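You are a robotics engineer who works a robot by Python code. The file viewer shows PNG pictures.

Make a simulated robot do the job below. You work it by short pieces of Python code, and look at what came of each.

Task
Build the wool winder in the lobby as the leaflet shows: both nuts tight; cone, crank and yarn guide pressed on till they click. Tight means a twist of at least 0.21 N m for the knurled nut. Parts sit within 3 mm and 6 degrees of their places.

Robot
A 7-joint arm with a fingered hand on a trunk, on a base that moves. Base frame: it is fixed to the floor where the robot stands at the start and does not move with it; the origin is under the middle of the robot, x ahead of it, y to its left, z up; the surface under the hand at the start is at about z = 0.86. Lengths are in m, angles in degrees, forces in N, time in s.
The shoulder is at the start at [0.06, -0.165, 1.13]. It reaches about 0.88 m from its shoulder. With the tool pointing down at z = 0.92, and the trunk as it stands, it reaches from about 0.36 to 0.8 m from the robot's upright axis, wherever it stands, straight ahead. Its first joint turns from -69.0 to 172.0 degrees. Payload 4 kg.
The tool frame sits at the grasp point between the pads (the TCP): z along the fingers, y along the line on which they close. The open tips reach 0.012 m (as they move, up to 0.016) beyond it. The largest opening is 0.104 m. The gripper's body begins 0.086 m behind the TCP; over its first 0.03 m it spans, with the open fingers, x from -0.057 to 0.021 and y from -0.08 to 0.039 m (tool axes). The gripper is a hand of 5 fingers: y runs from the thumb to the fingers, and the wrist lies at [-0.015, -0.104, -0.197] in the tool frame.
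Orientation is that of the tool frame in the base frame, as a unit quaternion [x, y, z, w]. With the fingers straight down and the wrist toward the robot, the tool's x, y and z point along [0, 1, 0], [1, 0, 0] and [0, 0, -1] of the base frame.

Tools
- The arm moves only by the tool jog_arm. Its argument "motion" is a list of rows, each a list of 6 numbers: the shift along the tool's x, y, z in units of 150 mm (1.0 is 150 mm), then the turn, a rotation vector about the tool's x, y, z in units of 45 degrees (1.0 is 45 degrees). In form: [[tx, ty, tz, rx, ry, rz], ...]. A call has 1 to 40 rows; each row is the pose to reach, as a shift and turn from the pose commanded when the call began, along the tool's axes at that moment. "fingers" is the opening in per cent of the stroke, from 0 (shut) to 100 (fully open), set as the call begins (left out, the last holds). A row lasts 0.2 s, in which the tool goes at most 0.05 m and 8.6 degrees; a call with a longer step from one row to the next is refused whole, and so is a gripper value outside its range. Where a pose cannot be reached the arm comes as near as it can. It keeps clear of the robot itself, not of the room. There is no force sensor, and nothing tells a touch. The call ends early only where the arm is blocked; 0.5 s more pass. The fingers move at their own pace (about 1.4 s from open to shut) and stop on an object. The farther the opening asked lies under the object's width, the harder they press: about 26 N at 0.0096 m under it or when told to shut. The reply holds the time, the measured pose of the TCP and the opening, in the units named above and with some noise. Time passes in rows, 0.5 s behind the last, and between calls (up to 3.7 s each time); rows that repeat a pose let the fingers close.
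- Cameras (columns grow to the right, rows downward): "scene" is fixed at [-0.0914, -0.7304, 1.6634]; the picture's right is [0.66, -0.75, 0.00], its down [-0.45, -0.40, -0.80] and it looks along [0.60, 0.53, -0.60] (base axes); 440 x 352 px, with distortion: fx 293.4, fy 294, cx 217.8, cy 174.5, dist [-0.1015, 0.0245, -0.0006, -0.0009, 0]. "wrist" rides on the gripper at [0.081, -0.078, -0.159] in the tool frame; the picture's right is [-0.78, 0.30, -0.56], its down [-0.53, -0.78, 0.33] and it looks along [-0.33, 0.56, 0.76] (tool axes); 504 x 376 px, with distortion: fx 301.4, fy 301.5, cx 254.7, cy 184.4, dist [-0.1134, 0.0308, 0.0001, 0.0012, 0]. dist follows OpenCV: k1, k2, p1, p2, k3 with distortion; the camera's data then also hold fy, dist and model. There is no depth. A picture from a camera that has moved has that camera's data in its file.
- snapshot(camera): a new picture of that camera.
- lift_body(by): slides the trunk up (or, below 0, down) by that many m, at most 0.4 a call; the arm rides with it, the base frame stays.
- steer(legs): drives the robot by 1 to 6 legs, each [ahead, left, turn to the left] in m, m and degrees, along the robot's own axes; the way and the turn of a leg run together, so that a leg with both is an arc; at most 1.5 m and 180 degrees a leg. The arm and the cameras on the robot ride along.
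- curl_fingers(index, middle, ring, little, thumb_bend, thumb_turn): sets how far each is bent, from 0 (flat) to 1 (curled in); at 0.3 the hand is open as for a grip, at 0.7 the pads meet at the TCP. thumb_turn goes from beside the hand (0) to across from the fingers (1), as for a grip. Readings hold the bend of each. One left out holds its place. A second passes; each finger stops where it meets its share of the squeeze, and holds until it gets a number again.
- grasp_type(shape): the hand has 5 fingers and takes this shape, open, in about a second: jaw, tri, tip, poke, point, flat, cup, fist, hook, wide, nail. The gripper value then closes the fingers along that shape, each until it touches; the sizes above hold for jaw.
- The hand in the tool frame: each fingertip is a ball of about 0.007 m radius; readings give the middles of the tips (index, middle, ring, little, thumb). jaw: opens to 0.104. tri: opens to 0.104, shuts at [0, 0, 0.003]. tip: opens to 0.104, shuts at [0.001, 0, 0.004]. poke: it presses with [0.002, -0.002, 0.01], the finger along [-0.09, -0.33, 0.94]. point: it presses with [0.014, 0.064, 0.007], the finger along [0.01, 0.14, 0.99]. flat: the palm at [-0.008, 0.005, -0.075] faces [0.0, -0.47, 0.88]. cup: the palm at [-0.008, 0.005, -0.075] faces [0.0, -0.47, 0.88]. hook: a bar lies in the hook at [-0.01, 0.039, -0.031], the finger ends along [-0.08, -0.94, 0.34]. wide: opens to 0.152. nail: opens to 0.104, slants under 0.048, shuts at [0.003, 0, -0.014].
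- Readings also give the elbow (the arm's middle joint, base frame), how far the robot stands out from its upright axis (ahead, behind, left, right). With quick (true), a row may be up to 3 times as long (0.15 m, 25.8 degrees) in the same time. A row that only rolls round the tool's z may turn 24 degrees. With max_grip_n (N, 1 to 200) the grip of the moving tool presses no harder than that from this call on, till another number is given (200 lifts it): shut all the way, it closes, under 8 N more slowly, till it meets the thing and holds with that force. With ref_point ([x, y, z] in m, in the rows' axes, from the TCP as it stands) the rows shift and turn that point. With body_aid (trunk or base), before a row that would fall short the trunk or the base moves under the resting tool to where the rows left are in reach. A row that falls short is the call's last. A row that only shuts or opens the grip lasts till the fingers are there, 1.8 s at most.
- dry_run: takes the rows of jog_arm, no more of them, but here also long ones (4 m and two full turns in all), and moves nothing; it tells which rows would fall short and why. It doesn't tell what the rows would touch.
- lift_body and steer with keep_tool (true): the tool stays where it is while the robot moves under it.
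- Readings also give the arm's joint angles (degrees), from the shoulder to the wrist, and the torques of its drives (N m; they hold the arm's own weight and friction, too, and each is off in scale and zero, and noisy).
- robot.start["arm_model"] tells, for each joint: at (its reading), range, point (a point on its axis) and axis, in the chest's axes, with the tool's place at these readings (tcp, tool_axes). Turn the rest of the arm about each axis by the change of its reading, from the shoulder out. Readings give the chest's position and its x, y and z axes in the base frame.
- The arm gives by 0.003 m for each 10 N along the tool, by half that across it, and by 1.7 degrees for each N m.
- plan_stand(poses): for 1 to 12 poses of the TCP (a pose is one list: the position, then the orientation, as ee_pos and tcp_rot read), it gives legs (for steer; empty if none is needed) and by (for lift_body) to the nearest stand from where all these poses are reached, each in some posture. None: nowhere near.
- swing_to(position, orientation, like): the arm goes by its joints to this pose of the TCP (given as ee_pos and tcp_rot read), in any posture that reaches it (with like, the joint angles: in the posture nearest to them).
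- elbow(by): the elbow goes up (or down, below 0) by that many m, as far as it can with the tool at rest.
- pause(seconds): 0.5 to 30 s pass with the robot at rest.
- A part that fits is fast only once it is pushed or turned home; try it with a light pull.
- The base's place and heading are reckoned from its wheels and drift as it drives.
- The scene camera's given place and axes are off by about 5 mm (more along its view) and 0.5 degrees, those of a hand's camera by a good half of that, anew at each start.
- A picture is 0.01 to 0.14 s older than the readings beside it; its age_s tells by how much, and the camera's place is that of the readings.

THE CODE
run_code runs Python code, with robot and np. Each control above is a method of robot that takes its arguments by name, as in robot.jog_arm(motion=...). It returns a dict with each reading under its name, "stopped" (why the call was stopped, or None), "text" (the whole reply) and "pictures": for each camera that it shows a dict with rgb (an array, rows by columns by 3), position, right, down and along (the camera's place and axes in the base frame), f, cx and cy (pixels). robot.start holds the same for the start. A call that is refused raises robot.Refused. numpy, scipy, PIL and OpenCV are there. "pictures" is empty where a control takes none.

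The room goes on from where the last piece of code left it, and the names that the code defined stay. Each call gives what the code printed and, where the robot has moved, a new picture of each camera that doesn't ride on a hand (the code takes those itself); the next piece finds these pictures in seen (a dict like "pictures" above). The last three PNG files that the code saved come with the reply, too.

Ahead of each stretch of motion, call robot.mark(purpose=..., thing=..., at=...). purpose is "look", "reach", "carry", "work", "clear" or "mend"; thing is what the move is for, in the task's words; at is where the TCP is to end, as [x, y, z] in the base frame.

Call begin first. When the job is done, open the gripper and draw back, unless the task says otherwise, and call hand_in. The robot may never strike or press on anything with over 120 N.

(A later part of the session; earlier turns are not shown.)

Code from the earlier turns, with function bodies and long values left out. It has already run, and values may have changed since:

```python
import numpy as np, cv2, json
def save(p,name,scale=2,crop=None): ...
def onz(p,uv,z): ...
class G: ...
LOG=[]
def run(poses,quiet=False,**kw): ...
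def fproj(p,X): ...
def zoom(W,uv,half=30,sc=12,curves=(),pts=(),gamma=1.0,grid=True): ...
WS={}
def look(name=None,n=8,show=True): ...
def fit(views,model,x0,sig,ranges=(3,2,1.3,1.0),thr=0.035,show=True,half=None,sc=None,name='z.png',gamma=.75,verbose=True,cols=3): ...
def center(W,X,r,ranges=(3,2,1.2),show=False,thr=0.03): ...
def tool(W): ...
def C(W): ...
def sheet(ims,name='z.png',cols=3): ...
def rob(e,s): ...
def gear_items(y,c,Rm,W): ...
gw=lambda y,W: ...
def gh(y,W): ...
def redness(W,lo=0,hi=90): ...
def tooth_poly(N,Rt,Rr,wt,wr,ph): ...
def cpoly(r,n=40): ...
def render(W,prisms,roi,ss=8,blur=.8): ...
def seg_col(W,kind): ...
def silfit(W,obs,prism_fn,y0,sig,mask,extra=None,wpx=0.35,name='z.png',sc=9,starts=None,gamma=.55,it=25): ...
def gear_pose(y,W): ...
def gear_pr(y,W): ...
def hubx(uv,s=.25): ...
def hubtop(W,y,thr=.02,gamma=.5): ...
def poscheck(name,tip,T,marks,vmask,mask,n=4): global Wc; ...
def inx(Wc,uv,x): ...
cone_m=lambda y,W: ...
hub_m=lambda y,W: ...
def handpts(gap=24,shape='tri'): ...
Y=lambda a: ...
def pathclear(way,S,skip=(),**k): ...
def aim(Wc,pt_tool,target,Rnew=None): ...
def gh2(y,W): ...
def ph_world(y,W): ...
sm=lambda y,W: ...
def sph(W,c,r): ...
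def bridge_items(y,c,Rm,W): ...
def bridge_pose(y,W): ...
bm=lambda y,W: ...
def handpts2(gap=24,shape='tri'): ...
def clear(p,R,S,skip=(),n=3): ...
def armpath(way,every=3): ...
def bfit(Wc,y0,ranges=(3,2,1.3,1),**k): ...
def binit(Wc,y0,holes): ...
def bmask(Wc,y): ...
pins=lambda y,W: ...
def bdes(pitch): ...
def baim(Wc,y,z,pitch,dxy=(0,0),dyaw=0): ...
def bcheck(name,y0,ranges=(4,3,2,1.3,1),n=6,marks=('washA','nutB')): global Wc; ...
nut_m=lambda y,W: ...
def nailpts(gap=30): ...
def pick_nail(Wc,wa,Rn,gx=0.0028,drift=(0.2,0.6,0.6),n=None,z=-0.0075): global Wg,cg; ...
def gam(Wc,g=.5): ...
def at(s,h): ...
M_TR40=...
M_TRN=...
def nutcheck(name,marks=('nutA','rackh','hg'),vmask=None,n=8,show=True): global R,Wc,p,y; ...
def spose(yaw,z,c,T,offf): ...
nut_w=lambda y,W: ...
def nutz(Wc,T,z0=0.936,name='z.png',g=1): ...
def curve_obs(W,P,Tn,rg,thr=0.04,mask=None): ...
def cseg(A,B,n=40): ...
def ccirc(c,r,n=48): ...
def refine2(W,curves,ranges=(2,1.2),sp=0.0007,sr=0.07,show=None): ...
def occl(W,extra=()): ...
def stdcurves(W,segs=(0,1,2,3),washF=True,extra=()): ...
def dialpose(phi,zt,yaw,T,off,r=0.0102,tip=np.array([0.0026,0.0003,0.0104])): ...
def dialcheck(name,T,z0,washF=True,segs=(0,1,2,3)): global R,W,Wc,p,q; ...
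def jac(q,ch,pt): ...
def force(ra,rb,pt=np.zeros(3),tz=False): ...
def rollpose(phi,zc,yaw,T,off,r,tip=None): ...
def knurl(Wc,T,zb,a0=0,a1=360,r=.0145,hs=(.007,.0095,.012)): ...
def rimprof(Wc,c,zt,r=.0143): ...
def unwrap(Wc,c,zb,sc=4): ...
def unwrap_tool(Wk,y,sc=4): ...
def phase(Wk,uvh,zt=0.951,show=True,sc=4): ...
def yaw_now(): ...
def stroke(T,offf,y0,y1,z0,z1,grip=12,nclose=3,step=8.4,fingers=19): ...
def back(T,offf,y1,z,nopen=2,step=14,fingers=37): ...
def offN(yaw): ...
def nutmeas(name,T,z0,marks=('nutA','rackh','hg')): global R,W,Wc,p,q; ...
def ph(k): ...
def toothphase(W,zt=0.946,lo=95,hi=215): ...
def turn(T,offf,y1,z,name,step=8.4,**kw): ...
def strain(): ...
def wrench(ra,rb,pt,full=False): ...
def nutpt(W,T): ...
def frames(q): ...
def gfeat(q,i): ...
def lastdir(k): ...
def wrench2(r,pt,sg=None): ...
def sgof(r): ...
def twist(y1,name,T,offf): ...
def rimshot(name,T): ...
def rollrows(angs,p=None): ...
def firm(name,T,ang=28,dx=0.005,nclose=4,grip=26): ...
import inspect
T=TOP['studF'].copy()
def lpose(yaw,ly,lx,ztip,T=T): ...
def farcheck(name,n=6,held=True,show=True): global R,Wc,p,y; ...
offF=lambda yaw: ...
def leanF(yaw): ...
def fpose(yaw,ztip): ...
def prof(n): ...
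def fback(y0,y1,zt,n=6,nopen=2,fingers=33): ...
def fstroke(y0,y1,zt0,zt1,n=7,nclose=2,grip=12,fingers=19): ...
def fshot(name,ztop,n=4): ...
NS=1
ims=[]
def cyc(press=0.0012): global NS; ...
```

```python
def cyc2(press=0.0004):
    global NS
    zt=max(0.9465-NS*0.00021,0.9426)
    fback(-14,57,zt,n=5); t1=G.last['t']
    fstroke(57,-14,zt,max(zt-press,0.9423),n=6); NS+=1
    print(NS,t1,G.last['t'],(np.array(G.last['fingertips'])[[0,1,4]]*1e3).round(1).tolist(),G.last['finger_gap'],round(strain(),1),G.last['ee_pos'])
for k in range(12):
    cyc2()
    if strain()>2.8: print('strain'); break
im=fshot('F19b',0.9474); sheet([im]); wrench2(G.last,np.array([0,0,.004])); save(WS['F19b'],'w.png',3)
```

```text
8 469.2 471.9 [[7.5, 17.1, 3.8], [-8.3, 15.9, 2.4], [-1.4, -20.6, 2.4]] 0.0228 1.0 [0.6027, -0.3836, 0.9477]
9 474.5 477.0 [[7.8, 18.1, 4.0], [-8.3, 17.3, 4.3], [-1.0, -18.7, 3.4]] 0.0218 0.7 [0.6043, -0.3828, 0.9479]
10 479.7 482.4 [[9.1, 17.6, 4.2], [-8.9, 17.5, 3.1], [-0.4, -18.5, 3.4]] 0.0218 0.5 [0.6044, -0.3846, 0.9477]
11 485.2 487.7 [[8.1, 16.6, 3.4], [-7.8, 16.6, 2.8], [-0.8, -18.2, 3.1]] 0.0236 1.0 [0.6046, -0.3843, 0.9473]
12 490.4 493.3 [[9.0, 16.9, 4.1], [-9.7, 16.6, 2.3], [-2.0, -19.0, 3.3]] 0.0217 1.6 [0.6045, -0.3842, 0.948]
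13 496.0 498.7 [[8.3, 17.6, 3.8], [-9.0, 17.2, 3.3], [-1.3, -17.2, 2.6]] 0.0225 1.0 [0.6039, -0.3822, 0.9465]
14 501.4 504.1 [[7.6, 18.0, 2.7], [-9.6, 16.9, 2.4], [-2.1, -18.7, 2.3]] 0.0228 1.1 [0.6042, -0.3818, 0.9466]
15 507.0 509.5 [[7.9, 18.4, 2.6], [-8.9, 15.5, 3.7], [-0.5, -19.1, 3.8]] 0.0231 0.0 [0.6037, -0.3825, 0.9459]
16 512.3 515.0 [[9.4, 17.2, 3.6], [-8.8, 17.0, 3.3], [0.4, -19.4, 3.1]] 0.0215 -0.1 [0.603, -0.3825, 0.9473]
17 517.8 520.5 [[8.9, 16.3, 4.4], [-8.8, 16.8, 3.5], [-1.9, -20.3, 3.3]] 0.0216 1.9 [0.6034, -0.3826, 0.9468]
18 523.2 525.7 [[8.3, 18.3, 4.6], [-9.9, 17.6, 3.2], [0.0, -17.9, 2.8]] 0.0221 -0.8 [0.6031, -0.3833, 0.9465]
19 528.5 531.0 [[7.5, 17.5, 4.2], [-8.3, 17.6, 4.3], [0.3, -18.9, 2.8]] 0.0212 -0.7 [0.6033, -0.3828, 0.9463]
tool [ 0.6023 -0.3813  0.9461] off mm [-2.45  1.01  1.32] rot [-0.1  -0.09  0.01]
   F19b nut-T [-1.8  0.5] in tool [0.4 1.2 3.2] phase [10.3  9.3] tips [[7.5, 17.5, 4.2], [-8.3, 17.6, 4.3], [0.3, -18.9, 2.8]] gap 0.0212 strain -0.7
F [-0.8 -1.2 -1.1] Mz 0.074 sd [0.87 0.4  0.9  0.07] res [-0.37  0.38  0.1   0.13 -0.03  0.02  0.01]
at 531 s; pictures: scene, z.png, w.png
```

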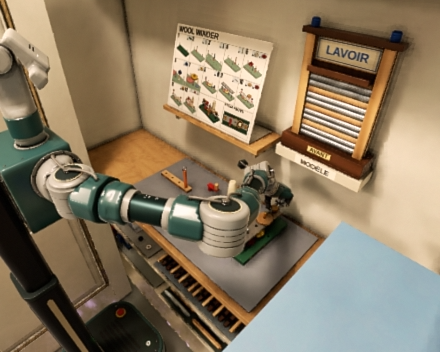

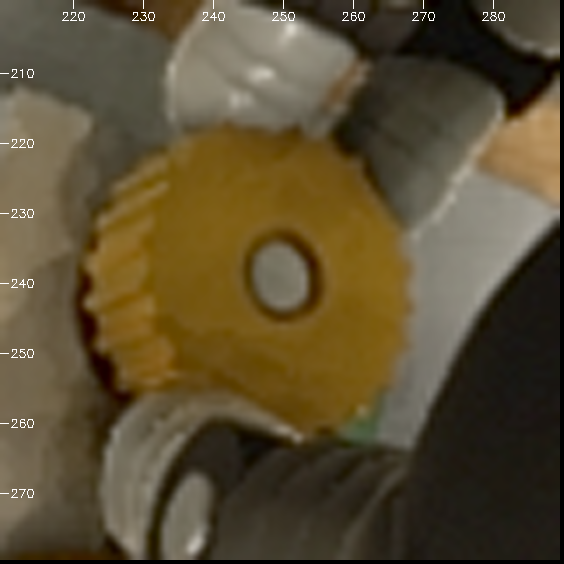

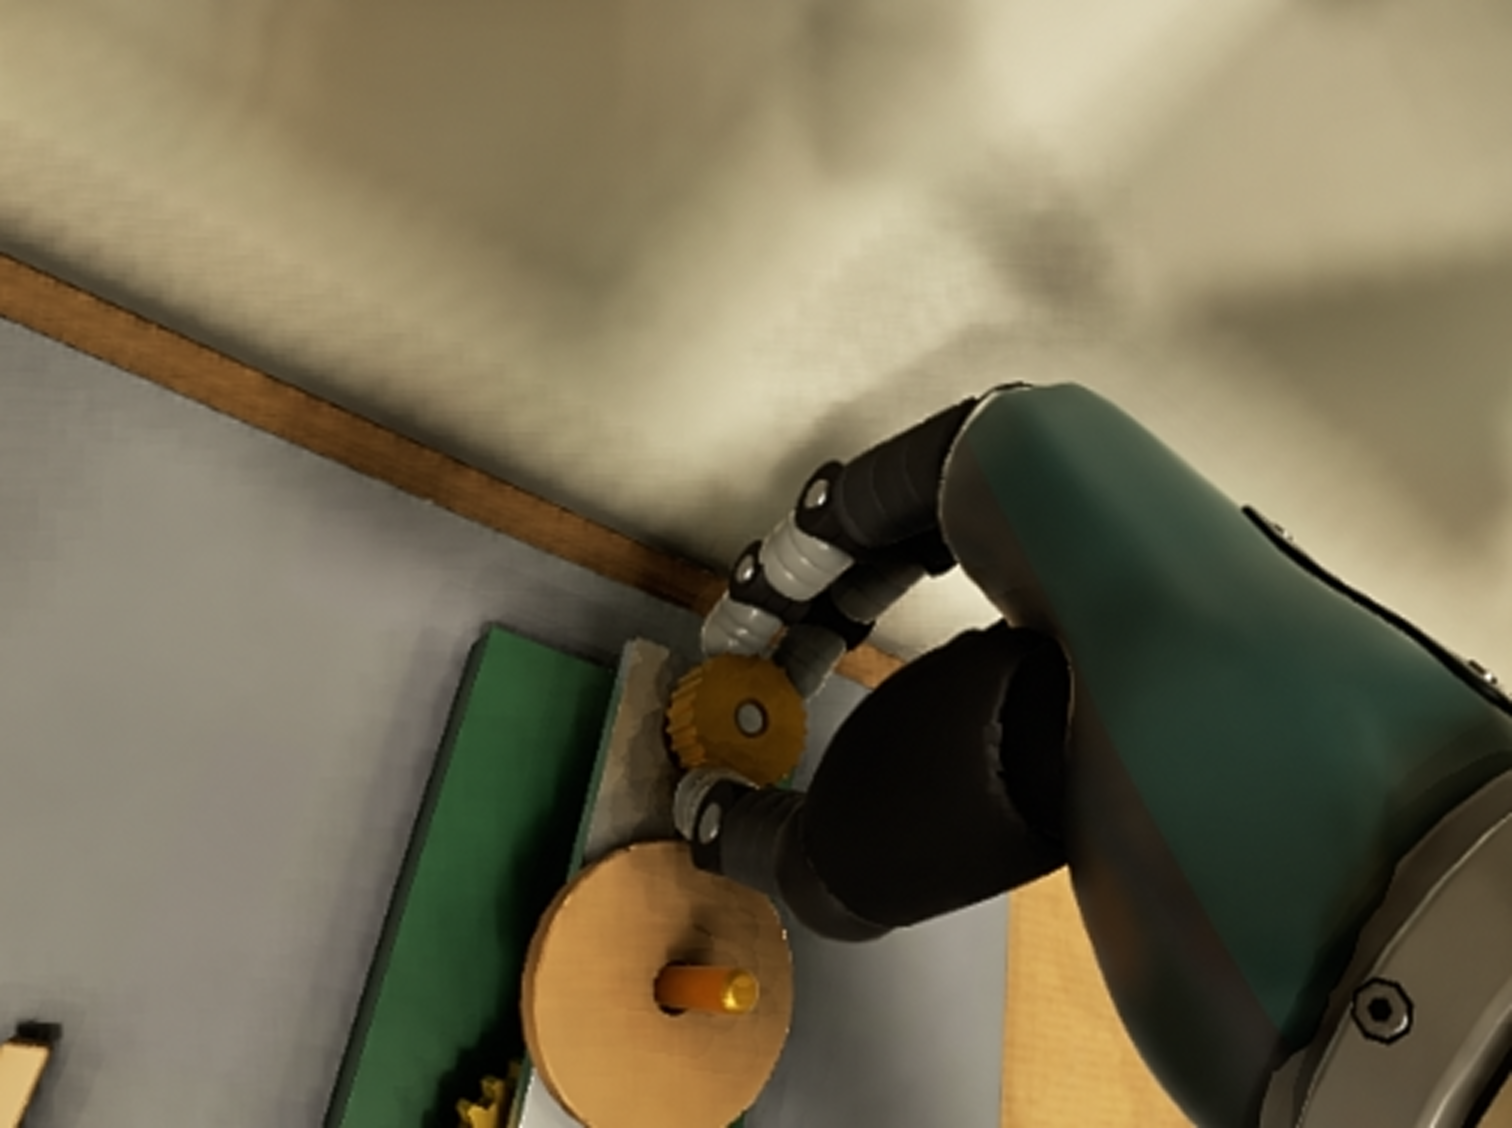

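```python
print(G.last['elbow'],G.last['joint angles'])
ims=[]
def cyc3(press=0.0002,zt=0.9426):
    global NS
    ztop=max(0.9510-NS*0.000215,0.9455)
    fback(-14,57,zt,n=5); a=fshot(f'F{NS+1}a',ztop)
    fstroke(57,-14,zt,zt-press,n=6); b=fshot(f'F{NS+1}b',ztop-0.0002); NS+=1; F=wrench2(G.last,np.array([0,0,.004]))
    ims.extend([a,b]); return F
for k in range(3):
    F=cyc3()
    if strain()>2.6 or abs(F[5])>0.17: print('strain'); break
sheet(ims,'y.png')
nm=f'F{NS}a'; Wk=refine2(dict(WS[nm],mask=M_TR40),stdcurves(WS[nm],washF=False,extra=[((T[0],T[1]),.016,.931,.949)]),ranges=(3,2,1.2)); Wk['mask']=M_TR40
print(nm,((tool(Wk)[0]-WS[nm]['cmd'][0])*1e3).round(1)); nutz(Wk,T,0.932)
```

```text
[0.2081, -0.4714, 1.2376] [90.1, 67.5, -107.1, 91.2, 58.7, -46.4, 54.1]
tool [ 0.605  -0.3817  0.947 ] off mm [0.6  1.06 1.99] rot [-0.24 -0.15  0.13]
   F20a nut-T [0.2 0.8] in tool [1.1 1.  4.5] phase [10.3  3.7] tips [[9.6, 24.0, 4.2], [-9.6, 24.1, 3.9], [-0.2, -24.9, 2.4]] gap 0.0332 strain 0.2
tool [ 0.6035 -0.3807  0.9468] off mm [-1.24  1.61  1.91] rot [-0.17 -0.04  0.21]
   F20b nut-T [0.4 0.2] in tool [-0.3  2.4  4.6] phase [9.7 8.9] tips [[9.5, 17.4, 3.4], [-7.7, 17.4, 3.8], [0.6, -18.8, 3.1]] gap 0.0212 strain 0.3
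F [ 0.2 -1.3  0.2] Mz 0.021 sd [0.88 0.4  0.91 0.07] res [-0.45  0.49  0.1   0.31 -0.09  0.01  0.02]
tool [ 0.6039 -0.3829  0.9463] off mm [-0.47 -0.15  1.33] rot [-0.28 -0.24  0.29]
   F21a nut-T [-1.5 -0.1] in tool [1.6 0.9 3.9] phase [9.8 3.8] tips [[9.0, 25.9, 3.9], [-8.6, 24.7, 4.3], [-0.3, -25.1, 3.1]] gap 0.0349 strain 0.5
tool [ 0.6034 -0.3812  0.9468] off mm [-1.36  1.09  1.92] rot [-0.52 -0.05 -0.06]
   F21b nut-T [-1.   0.2] in tool [-0.   1.   4.8] phase [13.4 10.2] tips [[8.7, 16.3, 3.9], [-7.5, 16.1, 4.8], [-0.2, -20.8, 2.5]] gap 0.0211 strain 0.8
F [ 1.9 -0.8 -1.8] Mz -0.018 sd [0.87 0.4  0.9  0.07] res [-0.26  0.52  0.1  -0.11  0.05  0.04 -0.01]
tool [ 0.6035 -0.3823  0.9471] off mm [-0.9   0.49  2.09] rot [-0.08 -0.14 -0.01]
   F22a nut-T [-1.1  0.2] in tool [1. 1. 5.] phase [13.2  2.3] tips [[7.4, 24.3, 3.3], [-8.2, 25.0, 3.9], [-0.5, -24.8, 2.9]] gap 0.0356 strain 0.1
tool [ 0.6026 -0.3813  0.947 ] off mm [-2.1   1.04  2.13] rot [-0.13 -0.12 -0.07]
   F22b nut-T [-0.9  0.3] in tool [0.3 1.8 5.2] phase [9.9 8.7] tips [[9.2, 16.6, 2.9], [-8.0, 17.3, 3.8], [-0.8, -18.4, 2.4]] gap 0.0225 strain 1.4
F [-0.4 -1.7 -0.5] Mz 0.055 sd [0.88 0.4  0.92 0.07] res [-0.32 -0.61  0.26 -0.33  0.08 -0.04 -0.02]
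refine d [ 1.69 -0.44 -0.53 -0.04 -0.05  0.05] sd [0.21 0.21 0.14] {'p0': (23, -0.06, 0.19), 'p1': (10, 0.1, 0.4), 'p2': (18, 0.17, 0.19), 's0': (6, -0.03, 0.15), 's1': (16, -0.04, 0.16), 's3': (17, -0.02, 0.12), 'disc': (19, 0.06, 0.6), 'hg': (21, 0.04, 0.26)}
F22a [0.9 0.1 1.7]
x=605.18(0.28) y=-381.77(0.07) z=932.09(0.30) n [90] rms 0.4
at 547 s; pictures: scene, y.png, z.png
```

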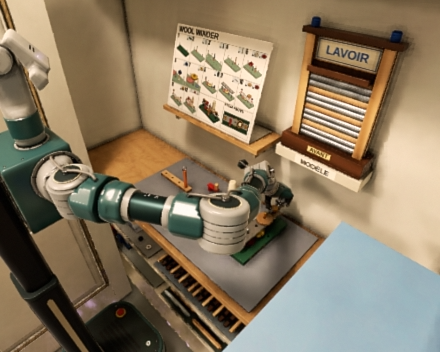

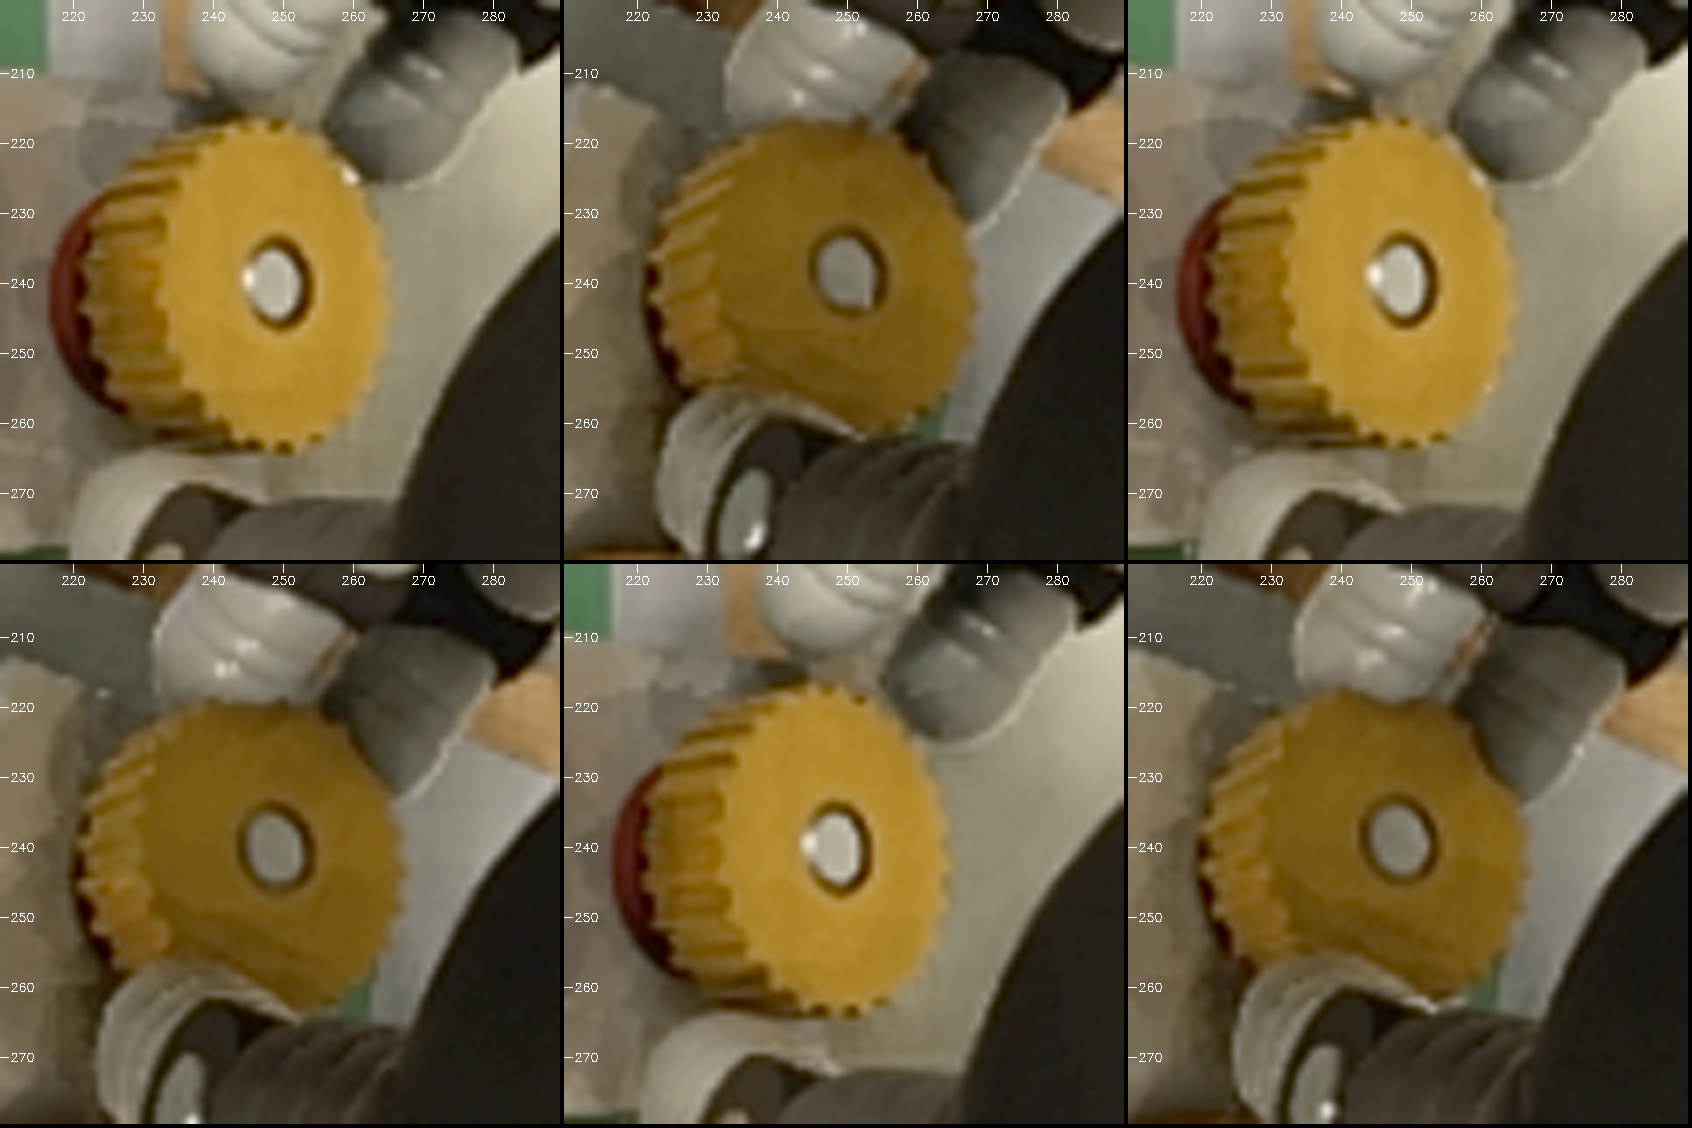

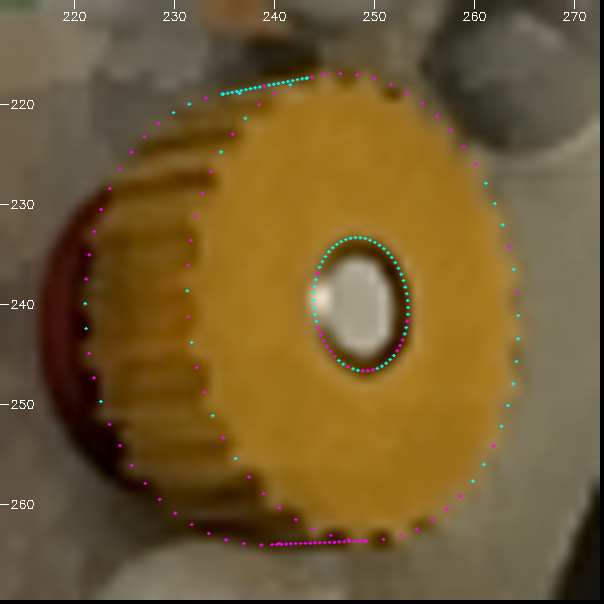

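```python
ims=[]
for k in range(5):
    F=cyc3(zt=0.9416-0.0001*k)
    if strain()>2.4 or abs(F[5])>0.14: print('strain'); break
sheet(ims,'y.png',4)
nm=f'F{NS}a'; Wk=refine2(dict(WS[nm],mask=M_TR40),stdcurves(WS[nm],washF=False,extra=[((T[0],T[1]),.016,.931,.949)]),ranges=(3,2,1.2)); Wk['mask']=M_TR40
print(nm,((tool(Wk)[0]-WS[nm]['cmd'][0])*1e3).round(1)); nutz(Wk,T,0.932)
```

```text
tool [ 0.6048 -0.3821  0.9453] off mm [0.38 0.63 1.26] rot [-0.09 -0.13 -0.28]
   F23a nut-T [-1.7 -0. ] in tool [ 1.9 -0.3  3.2] phase [8.7 4.2] tips [[9.1, 23.2, 2.9], [-7.6, 24.4, 3.7], [-0.5, -24.4, 2.6]] gap 0.035 strain 1.2
tool [ 0.6032 -0.3816  0.9452] off mm [-1.49  0.67  1.29] rot [-0.1   0.17  0.3 ]
   F23b nut-T [-0.1 -0.1] in tool [0.3 2.  3.6] phase [14.7  6.8] tips [[8.3, 18.5, 3.0], [-7.5, 17.7, 4.4], [-0.8, -18.0, 2.1]] gap 0.0224 strain 1.2
F [-0.2 -2.1 -0.3] Mz 0.096 sd [0.87 0.4  0.9  0.07] res [-0.14 -0.62  0.09  0.13 -0.07 -0.06  0.01]
tool [ 0.6045 -0.3823  0.946 ] off mm [0.05 0.43 2.06] rot [-0.   -0.21  0.26]
   F24a nut-T [ 0.1 -0.1] in tool [0.5 0.9 4.4] phase [3.8 1.8] tips [[9.2, 23.5, 4.1], [-7.3, 24.0, 3.9], [0.8, -24.5, 3.5]] gap 0.0357 strain 0.1
tool [ 0.6033 -0.383   0.9456] off mm [-1.47 -0.74  1.84] rot [-0.3  -0.06  0.11]
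   F24b nut-T [-0.2 -0.1] in tool [1.6 1.5 4.3] phase [5.1 6.8] tips [[9.0, 18.2, 3.9], [-8.8, 16.0, 3.8], [0.0, -19.8, 2.4]] gap 0.0215 strain 0.1
F [-2.1 -2.3  0.5] Mz 0.085 sd [0.88 0.4  0.91 0.07] res [-0.1  -0.33  0.12 -0.22  0.06 -0.02 -0.01]
tool [ 0.6031 -0.3828  0.9457] off mm [-1.32 -0.06  1.87] rot [-0.17 -0.14  0.02]
   F25a nut-T [ 0.3 -0.1] in tool [-0.5  2.2  4.6] phase [8.5 3.5] tips [[9.3, 24.3, 4.0], [-7.2, 24.3, 3.9], [-0.1, -25.3, 2.5]] gap 0.0343 strain 1.1
tool [ 0.6032 -0.3811  0.9452] off mm [-1.53  1.18  1.53] rot [-0.03 -0.09  0.2 ]
   F25b nut-T [-0.4 -0.3] in tool [-0.4  1.9  4.1] phase [5.1 7.4] tips [[9.4, 16.8, 4.4], [-9.4, 17.0, 3.6], [0.2, -19.5, 3.1]] gap 0.0226 strain -0.2
F [0.5 2.  0.3] Mz 0.064 sd [0.88 0.4  0.91 0.07] res [-0.2  -0.29  0.2  -0.37  0.11 -0.01 -0.02]
tool [ 0.6039 -0.3808  0.9464] off mm [-0.5   1.95  2.71] rot [-0.11 -0.11  0.33]
   F26a nut-T [0.1 0.5] in tool [-0.3  0.5  5.5] phase [5.9 2.1] tips [[9.1, 23.6, 3.9], [-8.7, 23.5, 4.6], [-0.4, -24.4, 2.7]] gap 0.033 strain 0.6
tool [ 0.6037 -0.3815  0.9472] off mm [-1.02  0.85  3.62] rot [-0.14 -0.31  0.26]
   F26b nut-T [ 1.5 -2.1] in tool [-1.6  3.5  6.3] phase [4.3 7. ] tips [[8.4, 17.3, 3.0], [-8.4, 17.5, 3.8], [0.0, -17.8, 3.0]] gap 0.0229 strain 0.0
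F [-1.4 -1.  -0.7] Mz 0.113 sd [0.89 0.4  0.92 0.07] res [-0.19 -0.71  0.18 -0.19  0.03 -0.05 -0.01]
tool [ 0.6035 -0.3841  0.9451] off mm [-0.87 -1.32  1.53] rot [-0.3  -0.29  0.28]
   F27a nut-T [ 0.6 -0.8] in tool [-0.1  2.6  4.3] phase [7.2 3.6] tips [[9.1, 23.6, 5.2], [-8.1, 23.9, 3.6], [-0.5, -24.9, 3.7]] gap 0.033 strain 1.0
tool [ 0.6039 -0.3814  0.9448] off mm [-0.86  0.89  1.32] rot [-0.1   0.14  0.2 ]
   F27b nut-T [ 0.2 -0.9] in tool [-0.8  1.9  4. ] phase [3.2 7. ] tips [[8.6, 16.4, 4.0], [-8.9, 18.2, 3.0], [-1.5, -19.3, 2.9]] gap 0.0218 strain 1.3
F [ 0.3  1.1 -1. ] Mz 0.051 sd [0.87 0.4  0.9  0.07] res [-0.51  0.37  0.17  0.11 -0.03  0.01  0.  ]
refine d [ 0.55  0.51 -0.06  0.01 -0.04  0.02] sd [0.23 0.21 0.15] {'p0': (19, -0.07, 0.17), 'p1': (5, 0.17, 0.25), 'p2': (16, 0.19, 0.24), 's0': (6, -0.05, 0.1), 's1': (18, -0.02, 0.19), 's3': (20, -0.01, 0.13), 'disc': (16, 0.21, 0.64), 'hg': (23, 0.03, 0.23)}
F27a [-0.2 -0.7  1.6]
x=605.33(0.28) y=-381.99(0.07) z=931.38(0.30) n [79] rms 0.44
at 574 s; pictures: scene, y.png, z.png
```

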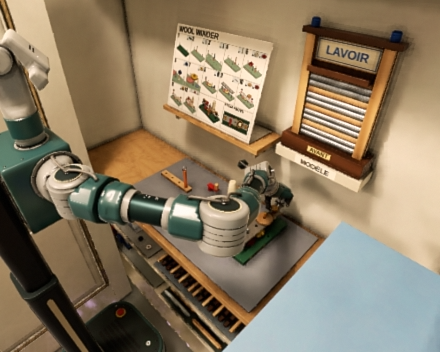

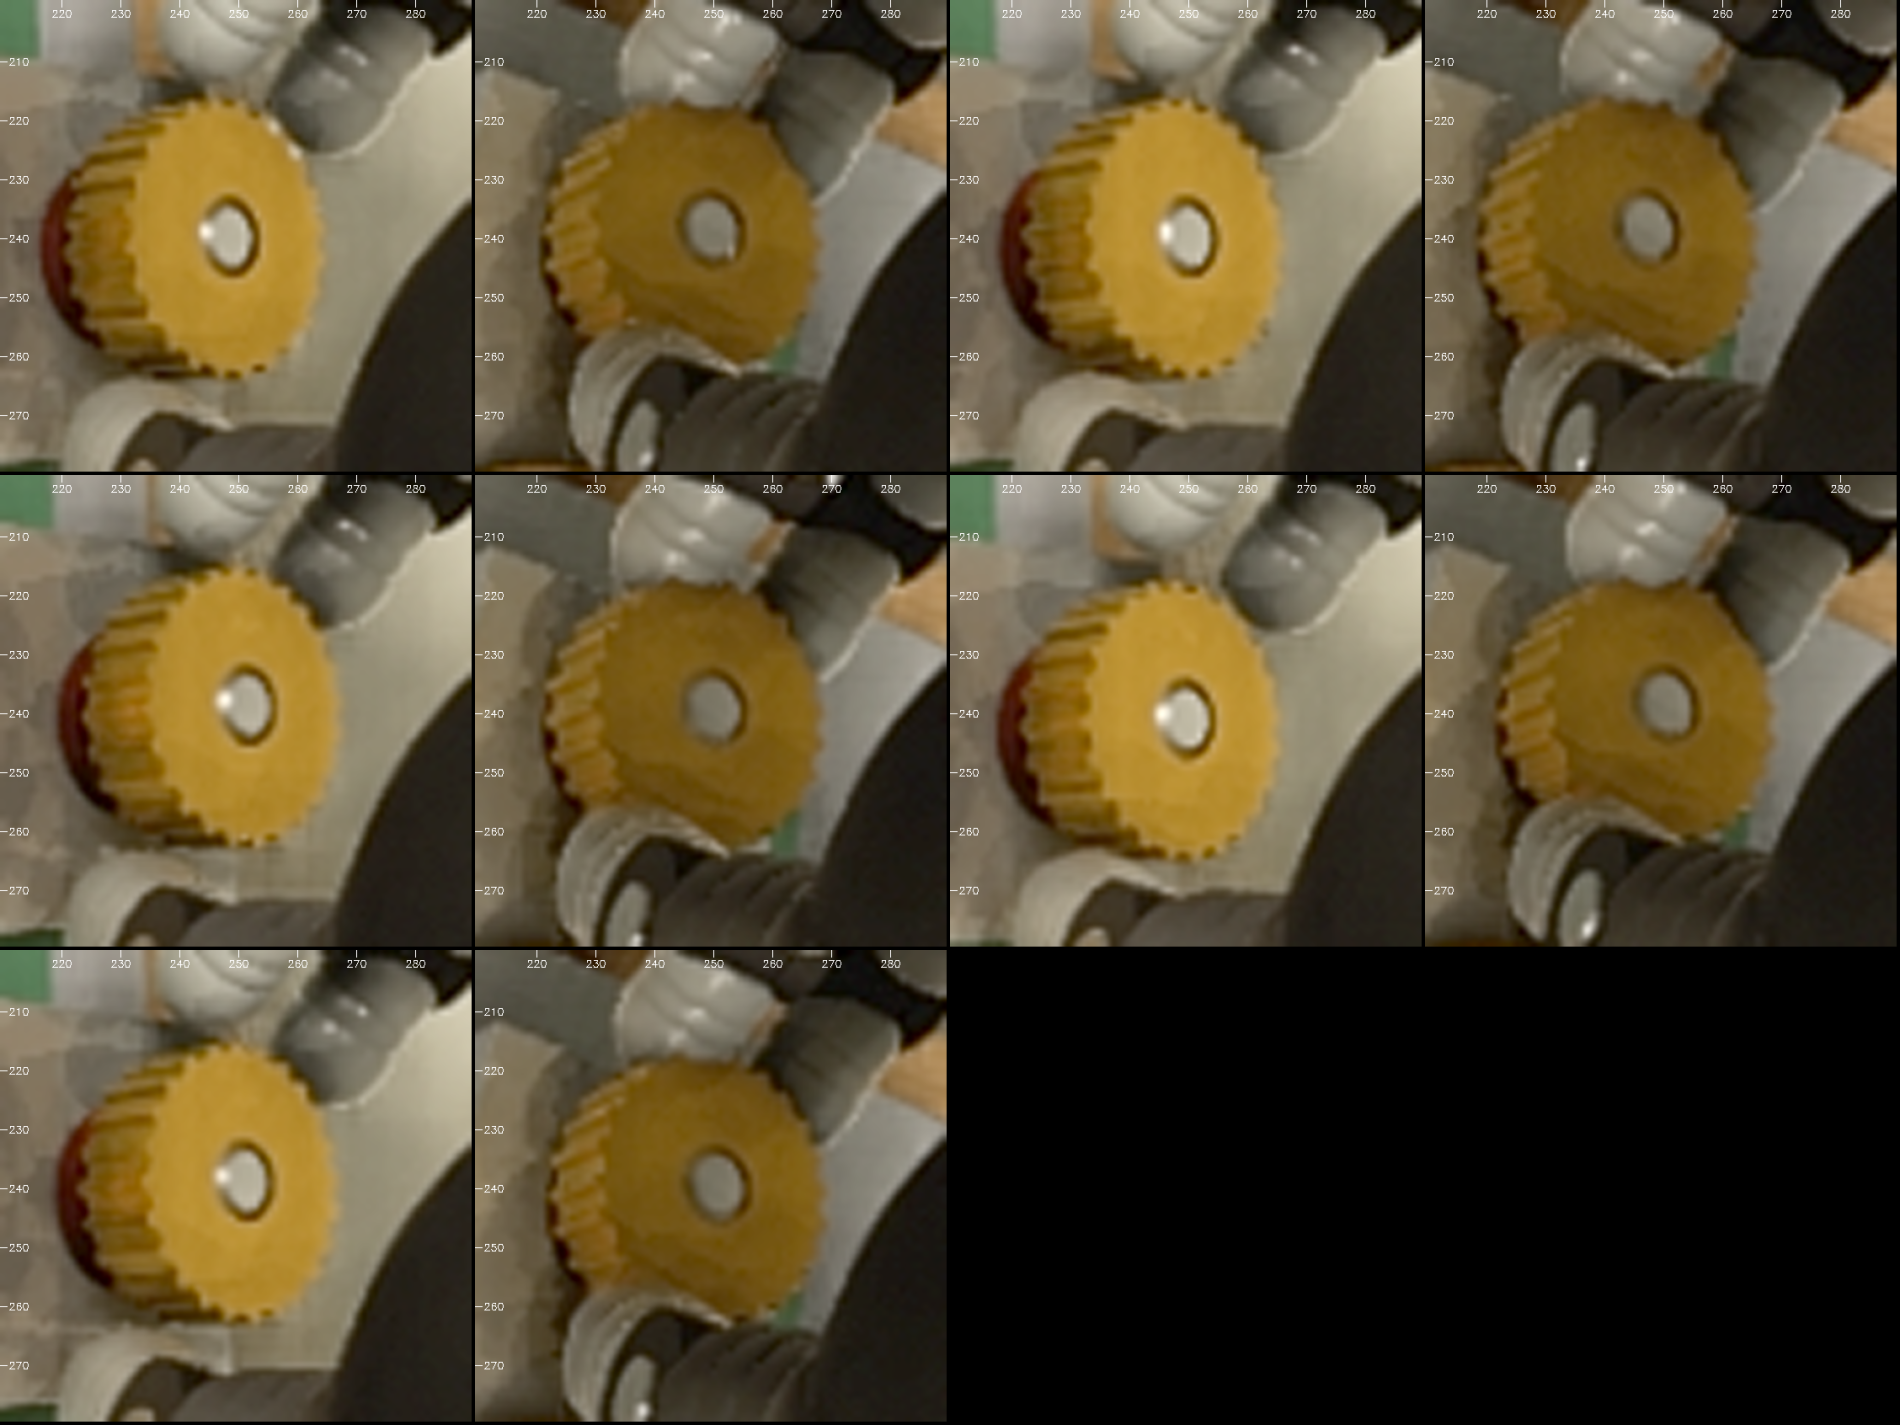

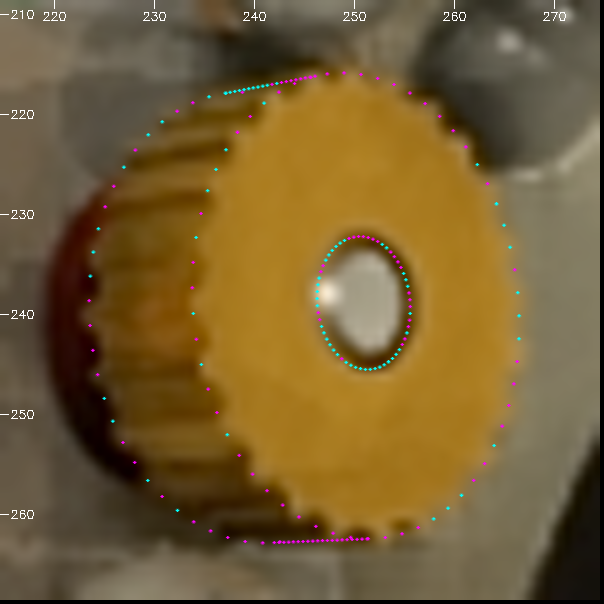

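```python
def studoff(nm):
    g=WS[nm]['rgb'].astype(np.float32)[205:275,205:280]; g=cv2.resize(g,None,fx=4,fy=4,interpolation=cv2.INTER_CUBIC)
    yy,xx=np.mgrid[:g.shape[0],:g.shape[1]]/4.
    yel=np.clip(((g[...,1]-g[...,2])/(g[...,1]+20)-0.35)/0.2,0,1)*np.clip((g[...,1]-25)/20,0,1)
    m=(yel>.5).astype(np.uint8); n,l,st,ce=cv2.connectedComponentsWithStats(m); k=1+np.argmax(st[1:,4]); m=(l==k).astype(np.uint8)
    cs,_=cv2.findContours(m,cv2.RETR_EXTERNAL,cv2.CHAIN_APPROX_NONE); P=cs[0][:,0,:]/4.
    hull=cv2.convexHull(cs[0]); M=cv2.moments(hull); c=np.array([M['m10'],M['m01']])/M['m00']/4
    inner=np.hypot(xx-c[0]-5,yy-c[1])<8
    wht=np.clip((g[...,2]-50)/60,0,1)*inner; s=np.array([(wht*xx).sum(),(wht*yy).sum()])/wht.sum()
    red=np.clip(((g[...,0]-g[...,1])/(g[...,0]+10)-0.45)/0.15,0,1)*(xx<c[0]-12)*(1-m)
    return c.round(2),(s-c).round(2),round(red.sum()/16,1)
for k in (20,21,22,23,24,25,26,27): print(k,studoff(f'F{k}a'))
for k in (1,2,3,4,5,6,7): print(k,studoff(f'F{k}a'))
for k in (20,21,22,23,24,25,26,27):
    nm=f'F{k}a'; Wk=refine2(dict(WS[nm],mask=M_TR40),stdcurves(WS[nm],washF=False,extra=[((T[0],T[1]),.016,.931,.949)]),ranges=(3,2,1.2)); Wk['mask']=M_TR40
    y_=fit([Wk],nut_w,dict(x=.60522,y=-.3819,z=.9315,r=.0147,h0=.0054,h=.015,ri=.0042),dict(x=.00005,y=.0002,z=.003),sc=10,ranges=(3,2,1.3,1),show=False)
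```

```text
20 (array([39.6 , 35.44]), array([ 4.14, -0.09]), np.float32(89.6))
21 (array([39.26, 35.1 ]), array([ 4.22, -0.24]), np.float32(82.2))
22 (array([39.  , 35.78]), array([ 4.36, -0.34]), np.float32(77.7))
23 (array([38.87, 35.21]), array([ 4.53, -0.25]), np.float32(71.4))
24 (array([40.44, 35.24]), array([ 4.46, -0.24]), np.float32(57.3))
25 (array([41.71, 34.03]), array([ 4.62, -0.23]), np.float32(62.9))
26 (array([39.85, 36.4 ]), array([ 4.53, -0.24]), np.float32(65.8))
27 (array([41.3 , 34.18]), array([ 4.73, -0.27]), np.float32(63.4))
code330:9: RuntimeWarning: invalid value encountered in divide
  wht=np.clip((g[...,2]-50)/60,0,1)*inner; s=np.array([(wht*xx).sum(),(wht*yy).sum()])/wht.sum()
1 (array([37.08, 37.27]), array([nan, nan]), np.float32(192.7))
2 (array([38.44, 36.76]), array([nan, nan]), np.float32(177.0))
3 (array([37.78, 36.48]), array([nan, nan]), np.float32(169.3))
4 (array([38.52, 35.94]), array([nan, nan]), np.float32(174.5))
5 (array([38.49, 34.54]), array([nan, nan]), np.float32(144.5))
6 (array([38.32, 35.06]), array([nan, nan]), np.float32(144.6))
7 (array([38.13, 36.09]), array([nan, nan]), np.float32(156.1))
refine d [ 0.54 -0.61 -0.55 -0.06 -0.01 -0.03] sd [0.21 0.22 0.14] {'p0': (25, 0.11, 0.14), 'p1': (7, -0.03, 0.32), 'p2': (21, 0.05, 0.19), 's0': (6, -0.04, 0.11), 's1': (17, -0.02, 0.13), 's3': (19, -0.04, 0.1), 'disc': (29, 0.17, 0.54), 'hg': (15, -0.01, 0.44)}
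x=605.21(0.05) y=-381.67(0.06) z=932.75(0.10) n [96] rms 0.45
refine d [ 1.12 -0.26  0.21  0.03 -0.03 -0.02] sd [0.23 0.2  0.15] {'p0': (23, -0.1, 0.21), 'p1': (9, 0.2, 0.66), 'p2': (21, 0.08, 0.29), 's0': (5, -0.18, 0.18), 's1': (20, -0.03, 0.18), 's3': (20, -0.02, 0.18), 'disc': (13, 0.12, 0.53), 'hg': (23, 0.03, 0.2)}
x=605.22(0.05) y=-381.83(0.07) z=932.15(0.10) n [94] rms 0.5
refine d [ 1.69 -0.44 -0.53 -0.04 -0.05  0.05] sd [0.21 0.21 0.14] {'p0': (23, -0.06, 0.19), 'p1': (10, 0.1, 0.4), 'p2': (18, 0.17, 0.19), 's0': (6, -0.03, 0.15), 's1': (16, -0.04, 0.16), 's3': (17, -0.02, 0.12), 'disc': (19, 0.06, 0.6), 'hg': (21, 0.04, 0.26)}
x=605.22(0.05) y=-381.77(0.06) z=932.05(0.10) n [88] rms 0.43
refine d [ 0.91 -0.99  0.37 -0.05 -0.01  0.06] sd [0.2  0.21 0.14] {'p0': (24, -0.17, 0.2), 'p1': (9, 0.14, 0.21), 'p2': (19, 0.0, 0.23), 's0': (6, -0.05, 0.14), 's1': (18, -0.02, 0.2), 's3': (17, 0.04, 0.13), 'disc': (18, 0.04, 0.61), 'hg': (14, 0.12, 0.37)}
x=605.22(0.05) y=-381.79(0.06) z=931.41(0.10) n [95] rms 0.5
refine d [ 0.16 -0.46 -0.3  -0.08 -0.05  0.04] sd [0.22 0.22 0.15] {'p0': (21, -0.05, 0.12), 'p1': (9, -0.13, 0.36), 'p2': (18, 0.08, 0.25), 's0': (6, -0.07, 0.22), 's1': (18, -0.05, 0.17), 's3': (20, 0.04, 0.15), 'disc': (21, 0.28, 0.57), 'hg': (18, 0.05, 0.28)}
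x=605.22(0.05) y=-381.86(0.07) z=931.70(0.11) n [84] rms 0.54
refine d [ 1.05 -0.58 -1.02 -0.04 -0.06  0.01] sd [0.21 0.21 0.15] {'p0': (23, -0.02, 0.16), 'p1': (9, -0.06, 0.35), 'p2': (18, 0.22, 0.21), 's0': (6, -0.17, 0.25), 's1': (18, -0.05, 0.19), 's3': (19, 0.04, 0.11), 'disc': (22, 0.21, 0.64), 'hg': (21, 0.06, 0.32)}
x=605.22(0.05) y=-381.96(0.07) z=931.53(0.10) n [82] rms 0.49
refine d [ 0.82 -1.35 -0.45 -0.04 -0.01 -0.  ] sd [0.2  0.21 0.14] {'p0': (24, -0.13, 0.17), 'p1': (7, 0.16, 0.43), 'p2': (17, 0.06, 0.17), 's0': (6, -0.09, 0.12), 's1': (19, -0.05, 0.2), 's3': (19, 0.05, 0.14), 'disc': (15, 0.1, 0.6), 'hg': (18, 0.11, 0.31)}
x=605.22(0.05) y=-381.73(0.06) z=931.21(0.11) n [90] rms 0.45
refine d [ 0.55  0.51 -0.06  0.01 -0.04  0.02] sd [0.23 0.21 0.15] {'p0': (19, -0.07, 0.17), 'p1': (5, 0.17, 0.25), 'p2': (16, 0.19, 0.24), 's0': (6, -0.05, 0.1), 's1': (18, -0.02, 0.19), 's3': (20, -0.01, 0.13), 'disc': (16, 0.21, 0.64), 'hg': (23, 0.03, 0.23)}
x=605.22(0.05) y=-382.01(0.07) z=931.51(0.11) n [79] rms 0.48
at 574 s; pictures: none, as the robot has not moved
```

```python
def phase2(nm,z0=0.9315,lo=95,hi=215,mask=None):
    W=WS[nm]; Wk=C(W); Wk['mask']=(M_TR40 if W['r']['finger_gap']>.028 else M_TRN) if mask is None else mask
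    y_=fit([Wk],nut_w,dict(x=T[0],y=T[1],z=z0,r=.0147,h0=.0054,h=.015,ri=.0044),dict(x=.002,y=.002,z=.0002),sc=10,ranges=(4,3,2,1.3,1),show=False,verbose=False)
    zt=y_['z']+.015; c=np.array([y_['x'],y_['y']]); p_,R_=tool(Wk)
    out=[]
    for lo_,hi_,zz,rs in ((lo,hi,zt,(.0136,.014,.0144,.0148)),(-45,35,zt-.005,(.0145,))):
        at=np.radians(np.arange(lo_,hi_,.5)); v=np.c_[np.cos(at),np.sin(at),0*at]@R_.T; aw=np.unwrap(np.arctan2(v[:,1],v[:,0]))
        g=Wk['rgb'].astype(np.float32); s=(g[...,0]-g[...,2])/(g.sum(2)+30) if zz==zt else np.log(g[...,0]+10); best=0
        for r in rs:
            uv=fproj(Wk,np.c_[c[0]+r*np.cos(aw),c[1]+r*np.sin(aw),0*aw+zz]).astype(np.float32)
            x=cv2.remap(s,uv[None,:,0],uv[None,:,1],cv2.INTER_CUBIC)[0]; x=x-np.convolve(np.pad(x,15,mode='edge'),np.ones(31)/31,'valid')
            best=best+(x*np.hanning(len(x))*np.exp(24j*aw)).sum()
        out+= [round((np.degrees(np.angle(best))/24+7.5)%15,1),round(float(abs(best)),1)]
    return [float(o) for o in out],((c-T[:2])*1e3).round(1)
for k in range(20,28):
    print(k,phase2(f'F{k}a'),phase2(f'F{k}b'))
i0=[i for i,l in enumerate(LOG) if l[2]['t']>370][0]
for l in LOG[i0:]:
    r=l[2]
    if r['t']<412:
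        ft=np.array(r['fingertips'])*1e3; v=(G.rfix@l[1])[:,1]
        print(r['t'],round(np.degrees(np.arctan2(v[1],v[0]))),r['finger_gap'],ft[[0,1,4]].round(1).tolist(),'strain',round((ft[0,0]+ft[1,0])/2-ft[4,0],1),r['ee_pos'][2])
```

```text
20 ([8.9, 3.6, 7.1, 7.0], array([1. , 1.2])) ([14.8, 9.6, 13.1, 2.3], array([-0.9, -0.2]))
21 ([7.8, 3.5, 7.6, 6.9], array([-0.9,  0.4])) ([8.1, 8.3, 1.1, 2.8], array([0.5, 0.1]))
22 ([12.8, 2.2, 9.6, 4.7], array([-1. ,  0.3])) ([4.5, 8.2, 13.5, 2.0], array([0.4, 0.8]))
23 ([8.2, 4.3, 5.2, 6.5], array([-1.5,  0.7])) ([0.1, 7.0, 11.9, 3.9], array([-0.4,  0.3]))
24 ([1.2, 1.2, 12.2, 4.8], array([0.2, 0.5])) ([7.0, 4.4, 3.2, 3.1], array([-1.2,  1.6]))
25 ([5.9, 2.9, 2.3, 4.8], array([-0. ,  0.5])) ([0.0, 6.5, 9.9, 1.9], array([0.6, 0.9]))
26 ([5.0, 2.4, 3.8, 5.2], array([-0.6,  1.5])) ([6.0, 3.8, 1.6, 3.2], array([ 0.4, -0.2]))
27 ([4.7, 3.7, 1.5, 4.5], array([-0.4, -0.8])) ([12.3, 6.3, 9.0, 3.2], array([ 1.3, -0.1]))
370.1 -86 0.023 [[9.3, 15.9, 3.1], [-9.1, 16.3, 3.6], [-0.3, -19.5, 2.5]] strain 0.4 0.9456
374.6 82 0.0378 [[8.8, 26.6, 4.5], [-8.7, 26.3, 4.2], [-0.4, -26.9, 3.1]] strain 0.5 0.9446
377.7 45 0.0203 [[8.7, 15.9, 4.5], [-8.9, 16.6, 3.8], [0.9, -19.7, 2.8]] strain -1.0 0.9452
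379.2 7 0.02 [[10.0, 15.6, 4.8], [-8.4, 18.0, 4.1], [0.4, -21.2, 3.1]] strain 0.4 0.9454
380.9 -37 0.0216 [[9.4, 14.6, 4.3], [-9.3, 17.4, 4.4], [-0.4, -20.2, 3.3]] strain 0.5 0.9452
382.8 -86 0.0199 [[8.3, 16.2, 5.5], [-9.3, 17.4, 4.4], [-0.7, -20.6, 3.3]] strain 0.2 0.945
387.4 82 0.0388 [[8.7, 25.7, 3.6], [-8.7, 26.1, 3.8], [-0.7, -28.8, 3.3]] strain 0.7 0.9455
391.4 0 0.0202 [[9.0, 17.1, 3.8], [-10.0, 13.2, 2.0], [-4.1, -16.5, 1.5]] strain 3.6 0.9461
393.4 0 0.0355 [[8.9, 25.3, 3.6], [-8.6, 24.8, 2.7], [0.7, -25.6, 3.1]] strain -0.5 0.9452
394.6 0 0.0222 [[8.9, 14.9, 4.2], [-9.3, 16.3, 4.2], [-0.3, -20.0, 2.0]] strain 0.1 0.9443
395.6 -12 0.0172 [[10.1, 12.3, 5.0], [-7.6, 15.7, 4.1], [-3.8, -20.0, 2.3]] strain 5.0 0.9444
396.6 -24 0.0165 [[9.0, 12.1, 4.3], [-6.7, 17.8, 3.3], [0.7, -19.1, 2.0]] strain 0.4 0.9438
397.5 -33 0.0165 [[8.5, 11.7, 3.4], [-7.7, 16.4, 4.0], [6.8, -17.7, 2.6]] strain -6.4 0.9436
398.4 -42 0.0159 [[8.6, 9.1, 2.5], [-7.7, 16.8, 3.6], [7.9, -13.2, 0.7]] strain -7.5 0.9439
400.3 -42 0.0372 [[9.2, 24.8, 4.3], [-9.4, 25.2, 4.3], [-0.3, -25.8, 3.0]] strain 0.2 0.9433
403.0 -70 0.0163 [[9.6, 13.1, 2.8], [-9.2, 17.1, 2.9], [-6.7, -17.8, 1.7]] strain 6.9 0.9423
407.8 -40 0.0388 [[9.8, 26.1, 3.7], [-8.9, 26.3, 4.1], [0.1, -27.0, 3.0]] strain 0.3 0.9428
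410.4 -68 0.0172 [[9.4, 15.6, 4.2], [-9.4, 16.1, 2.8], [-3.1, -18.1, 1.4]] strain 3.1 0.9428
at 574 s; pictures: none, as the robot has not moved
```

```python
ks=list(WS.keys()); i=ks.index('NA_1'); print([(k,WS[k]['r']['t']) for k in ks[i-18:i]])
near=[k for k in ks[i-18:i] if 376<WS[k]['r']['t']<412]
sel=near[:1]+near[3:6]+near[-2:]+['F19b','F21b','F23b','F25b','F26b','F27b']
ims=[]
for k in sel:
    im=zoom(C(WS[k]),(249,240),16,14,gamma=.6,grid=False); cv2.putText(im,k+' '+str(WS[k]['r']['t']),(5,20),0,.6,(255,255,255),1); ims.append(im)
sheet(ims,'y.png',4)
```

```text
[('NB_s8', 374.6), ('NB_e9a', 377.7), ('NB_e9b', 379.2), ('NB_e9c', 380.9), ('NB_e9d', 382.8), ('NB_s9', 387.4), ('NB_e10a', 391.4), ('NB_t0', 393.4), ('NB_t1', 394.6), ('NB_t2', 395.6), ('NB_t3', 396.6), ('NB_t4', 397.5), ('NB_t5', 398.4), ('NB_u0', 400.3), ('NB_u1', 403.0), ('NB_u2', 407.8), ('NB_va', 410.4), ('NB_vb', 412.1)]
at 574 s; pictures: y.png
```

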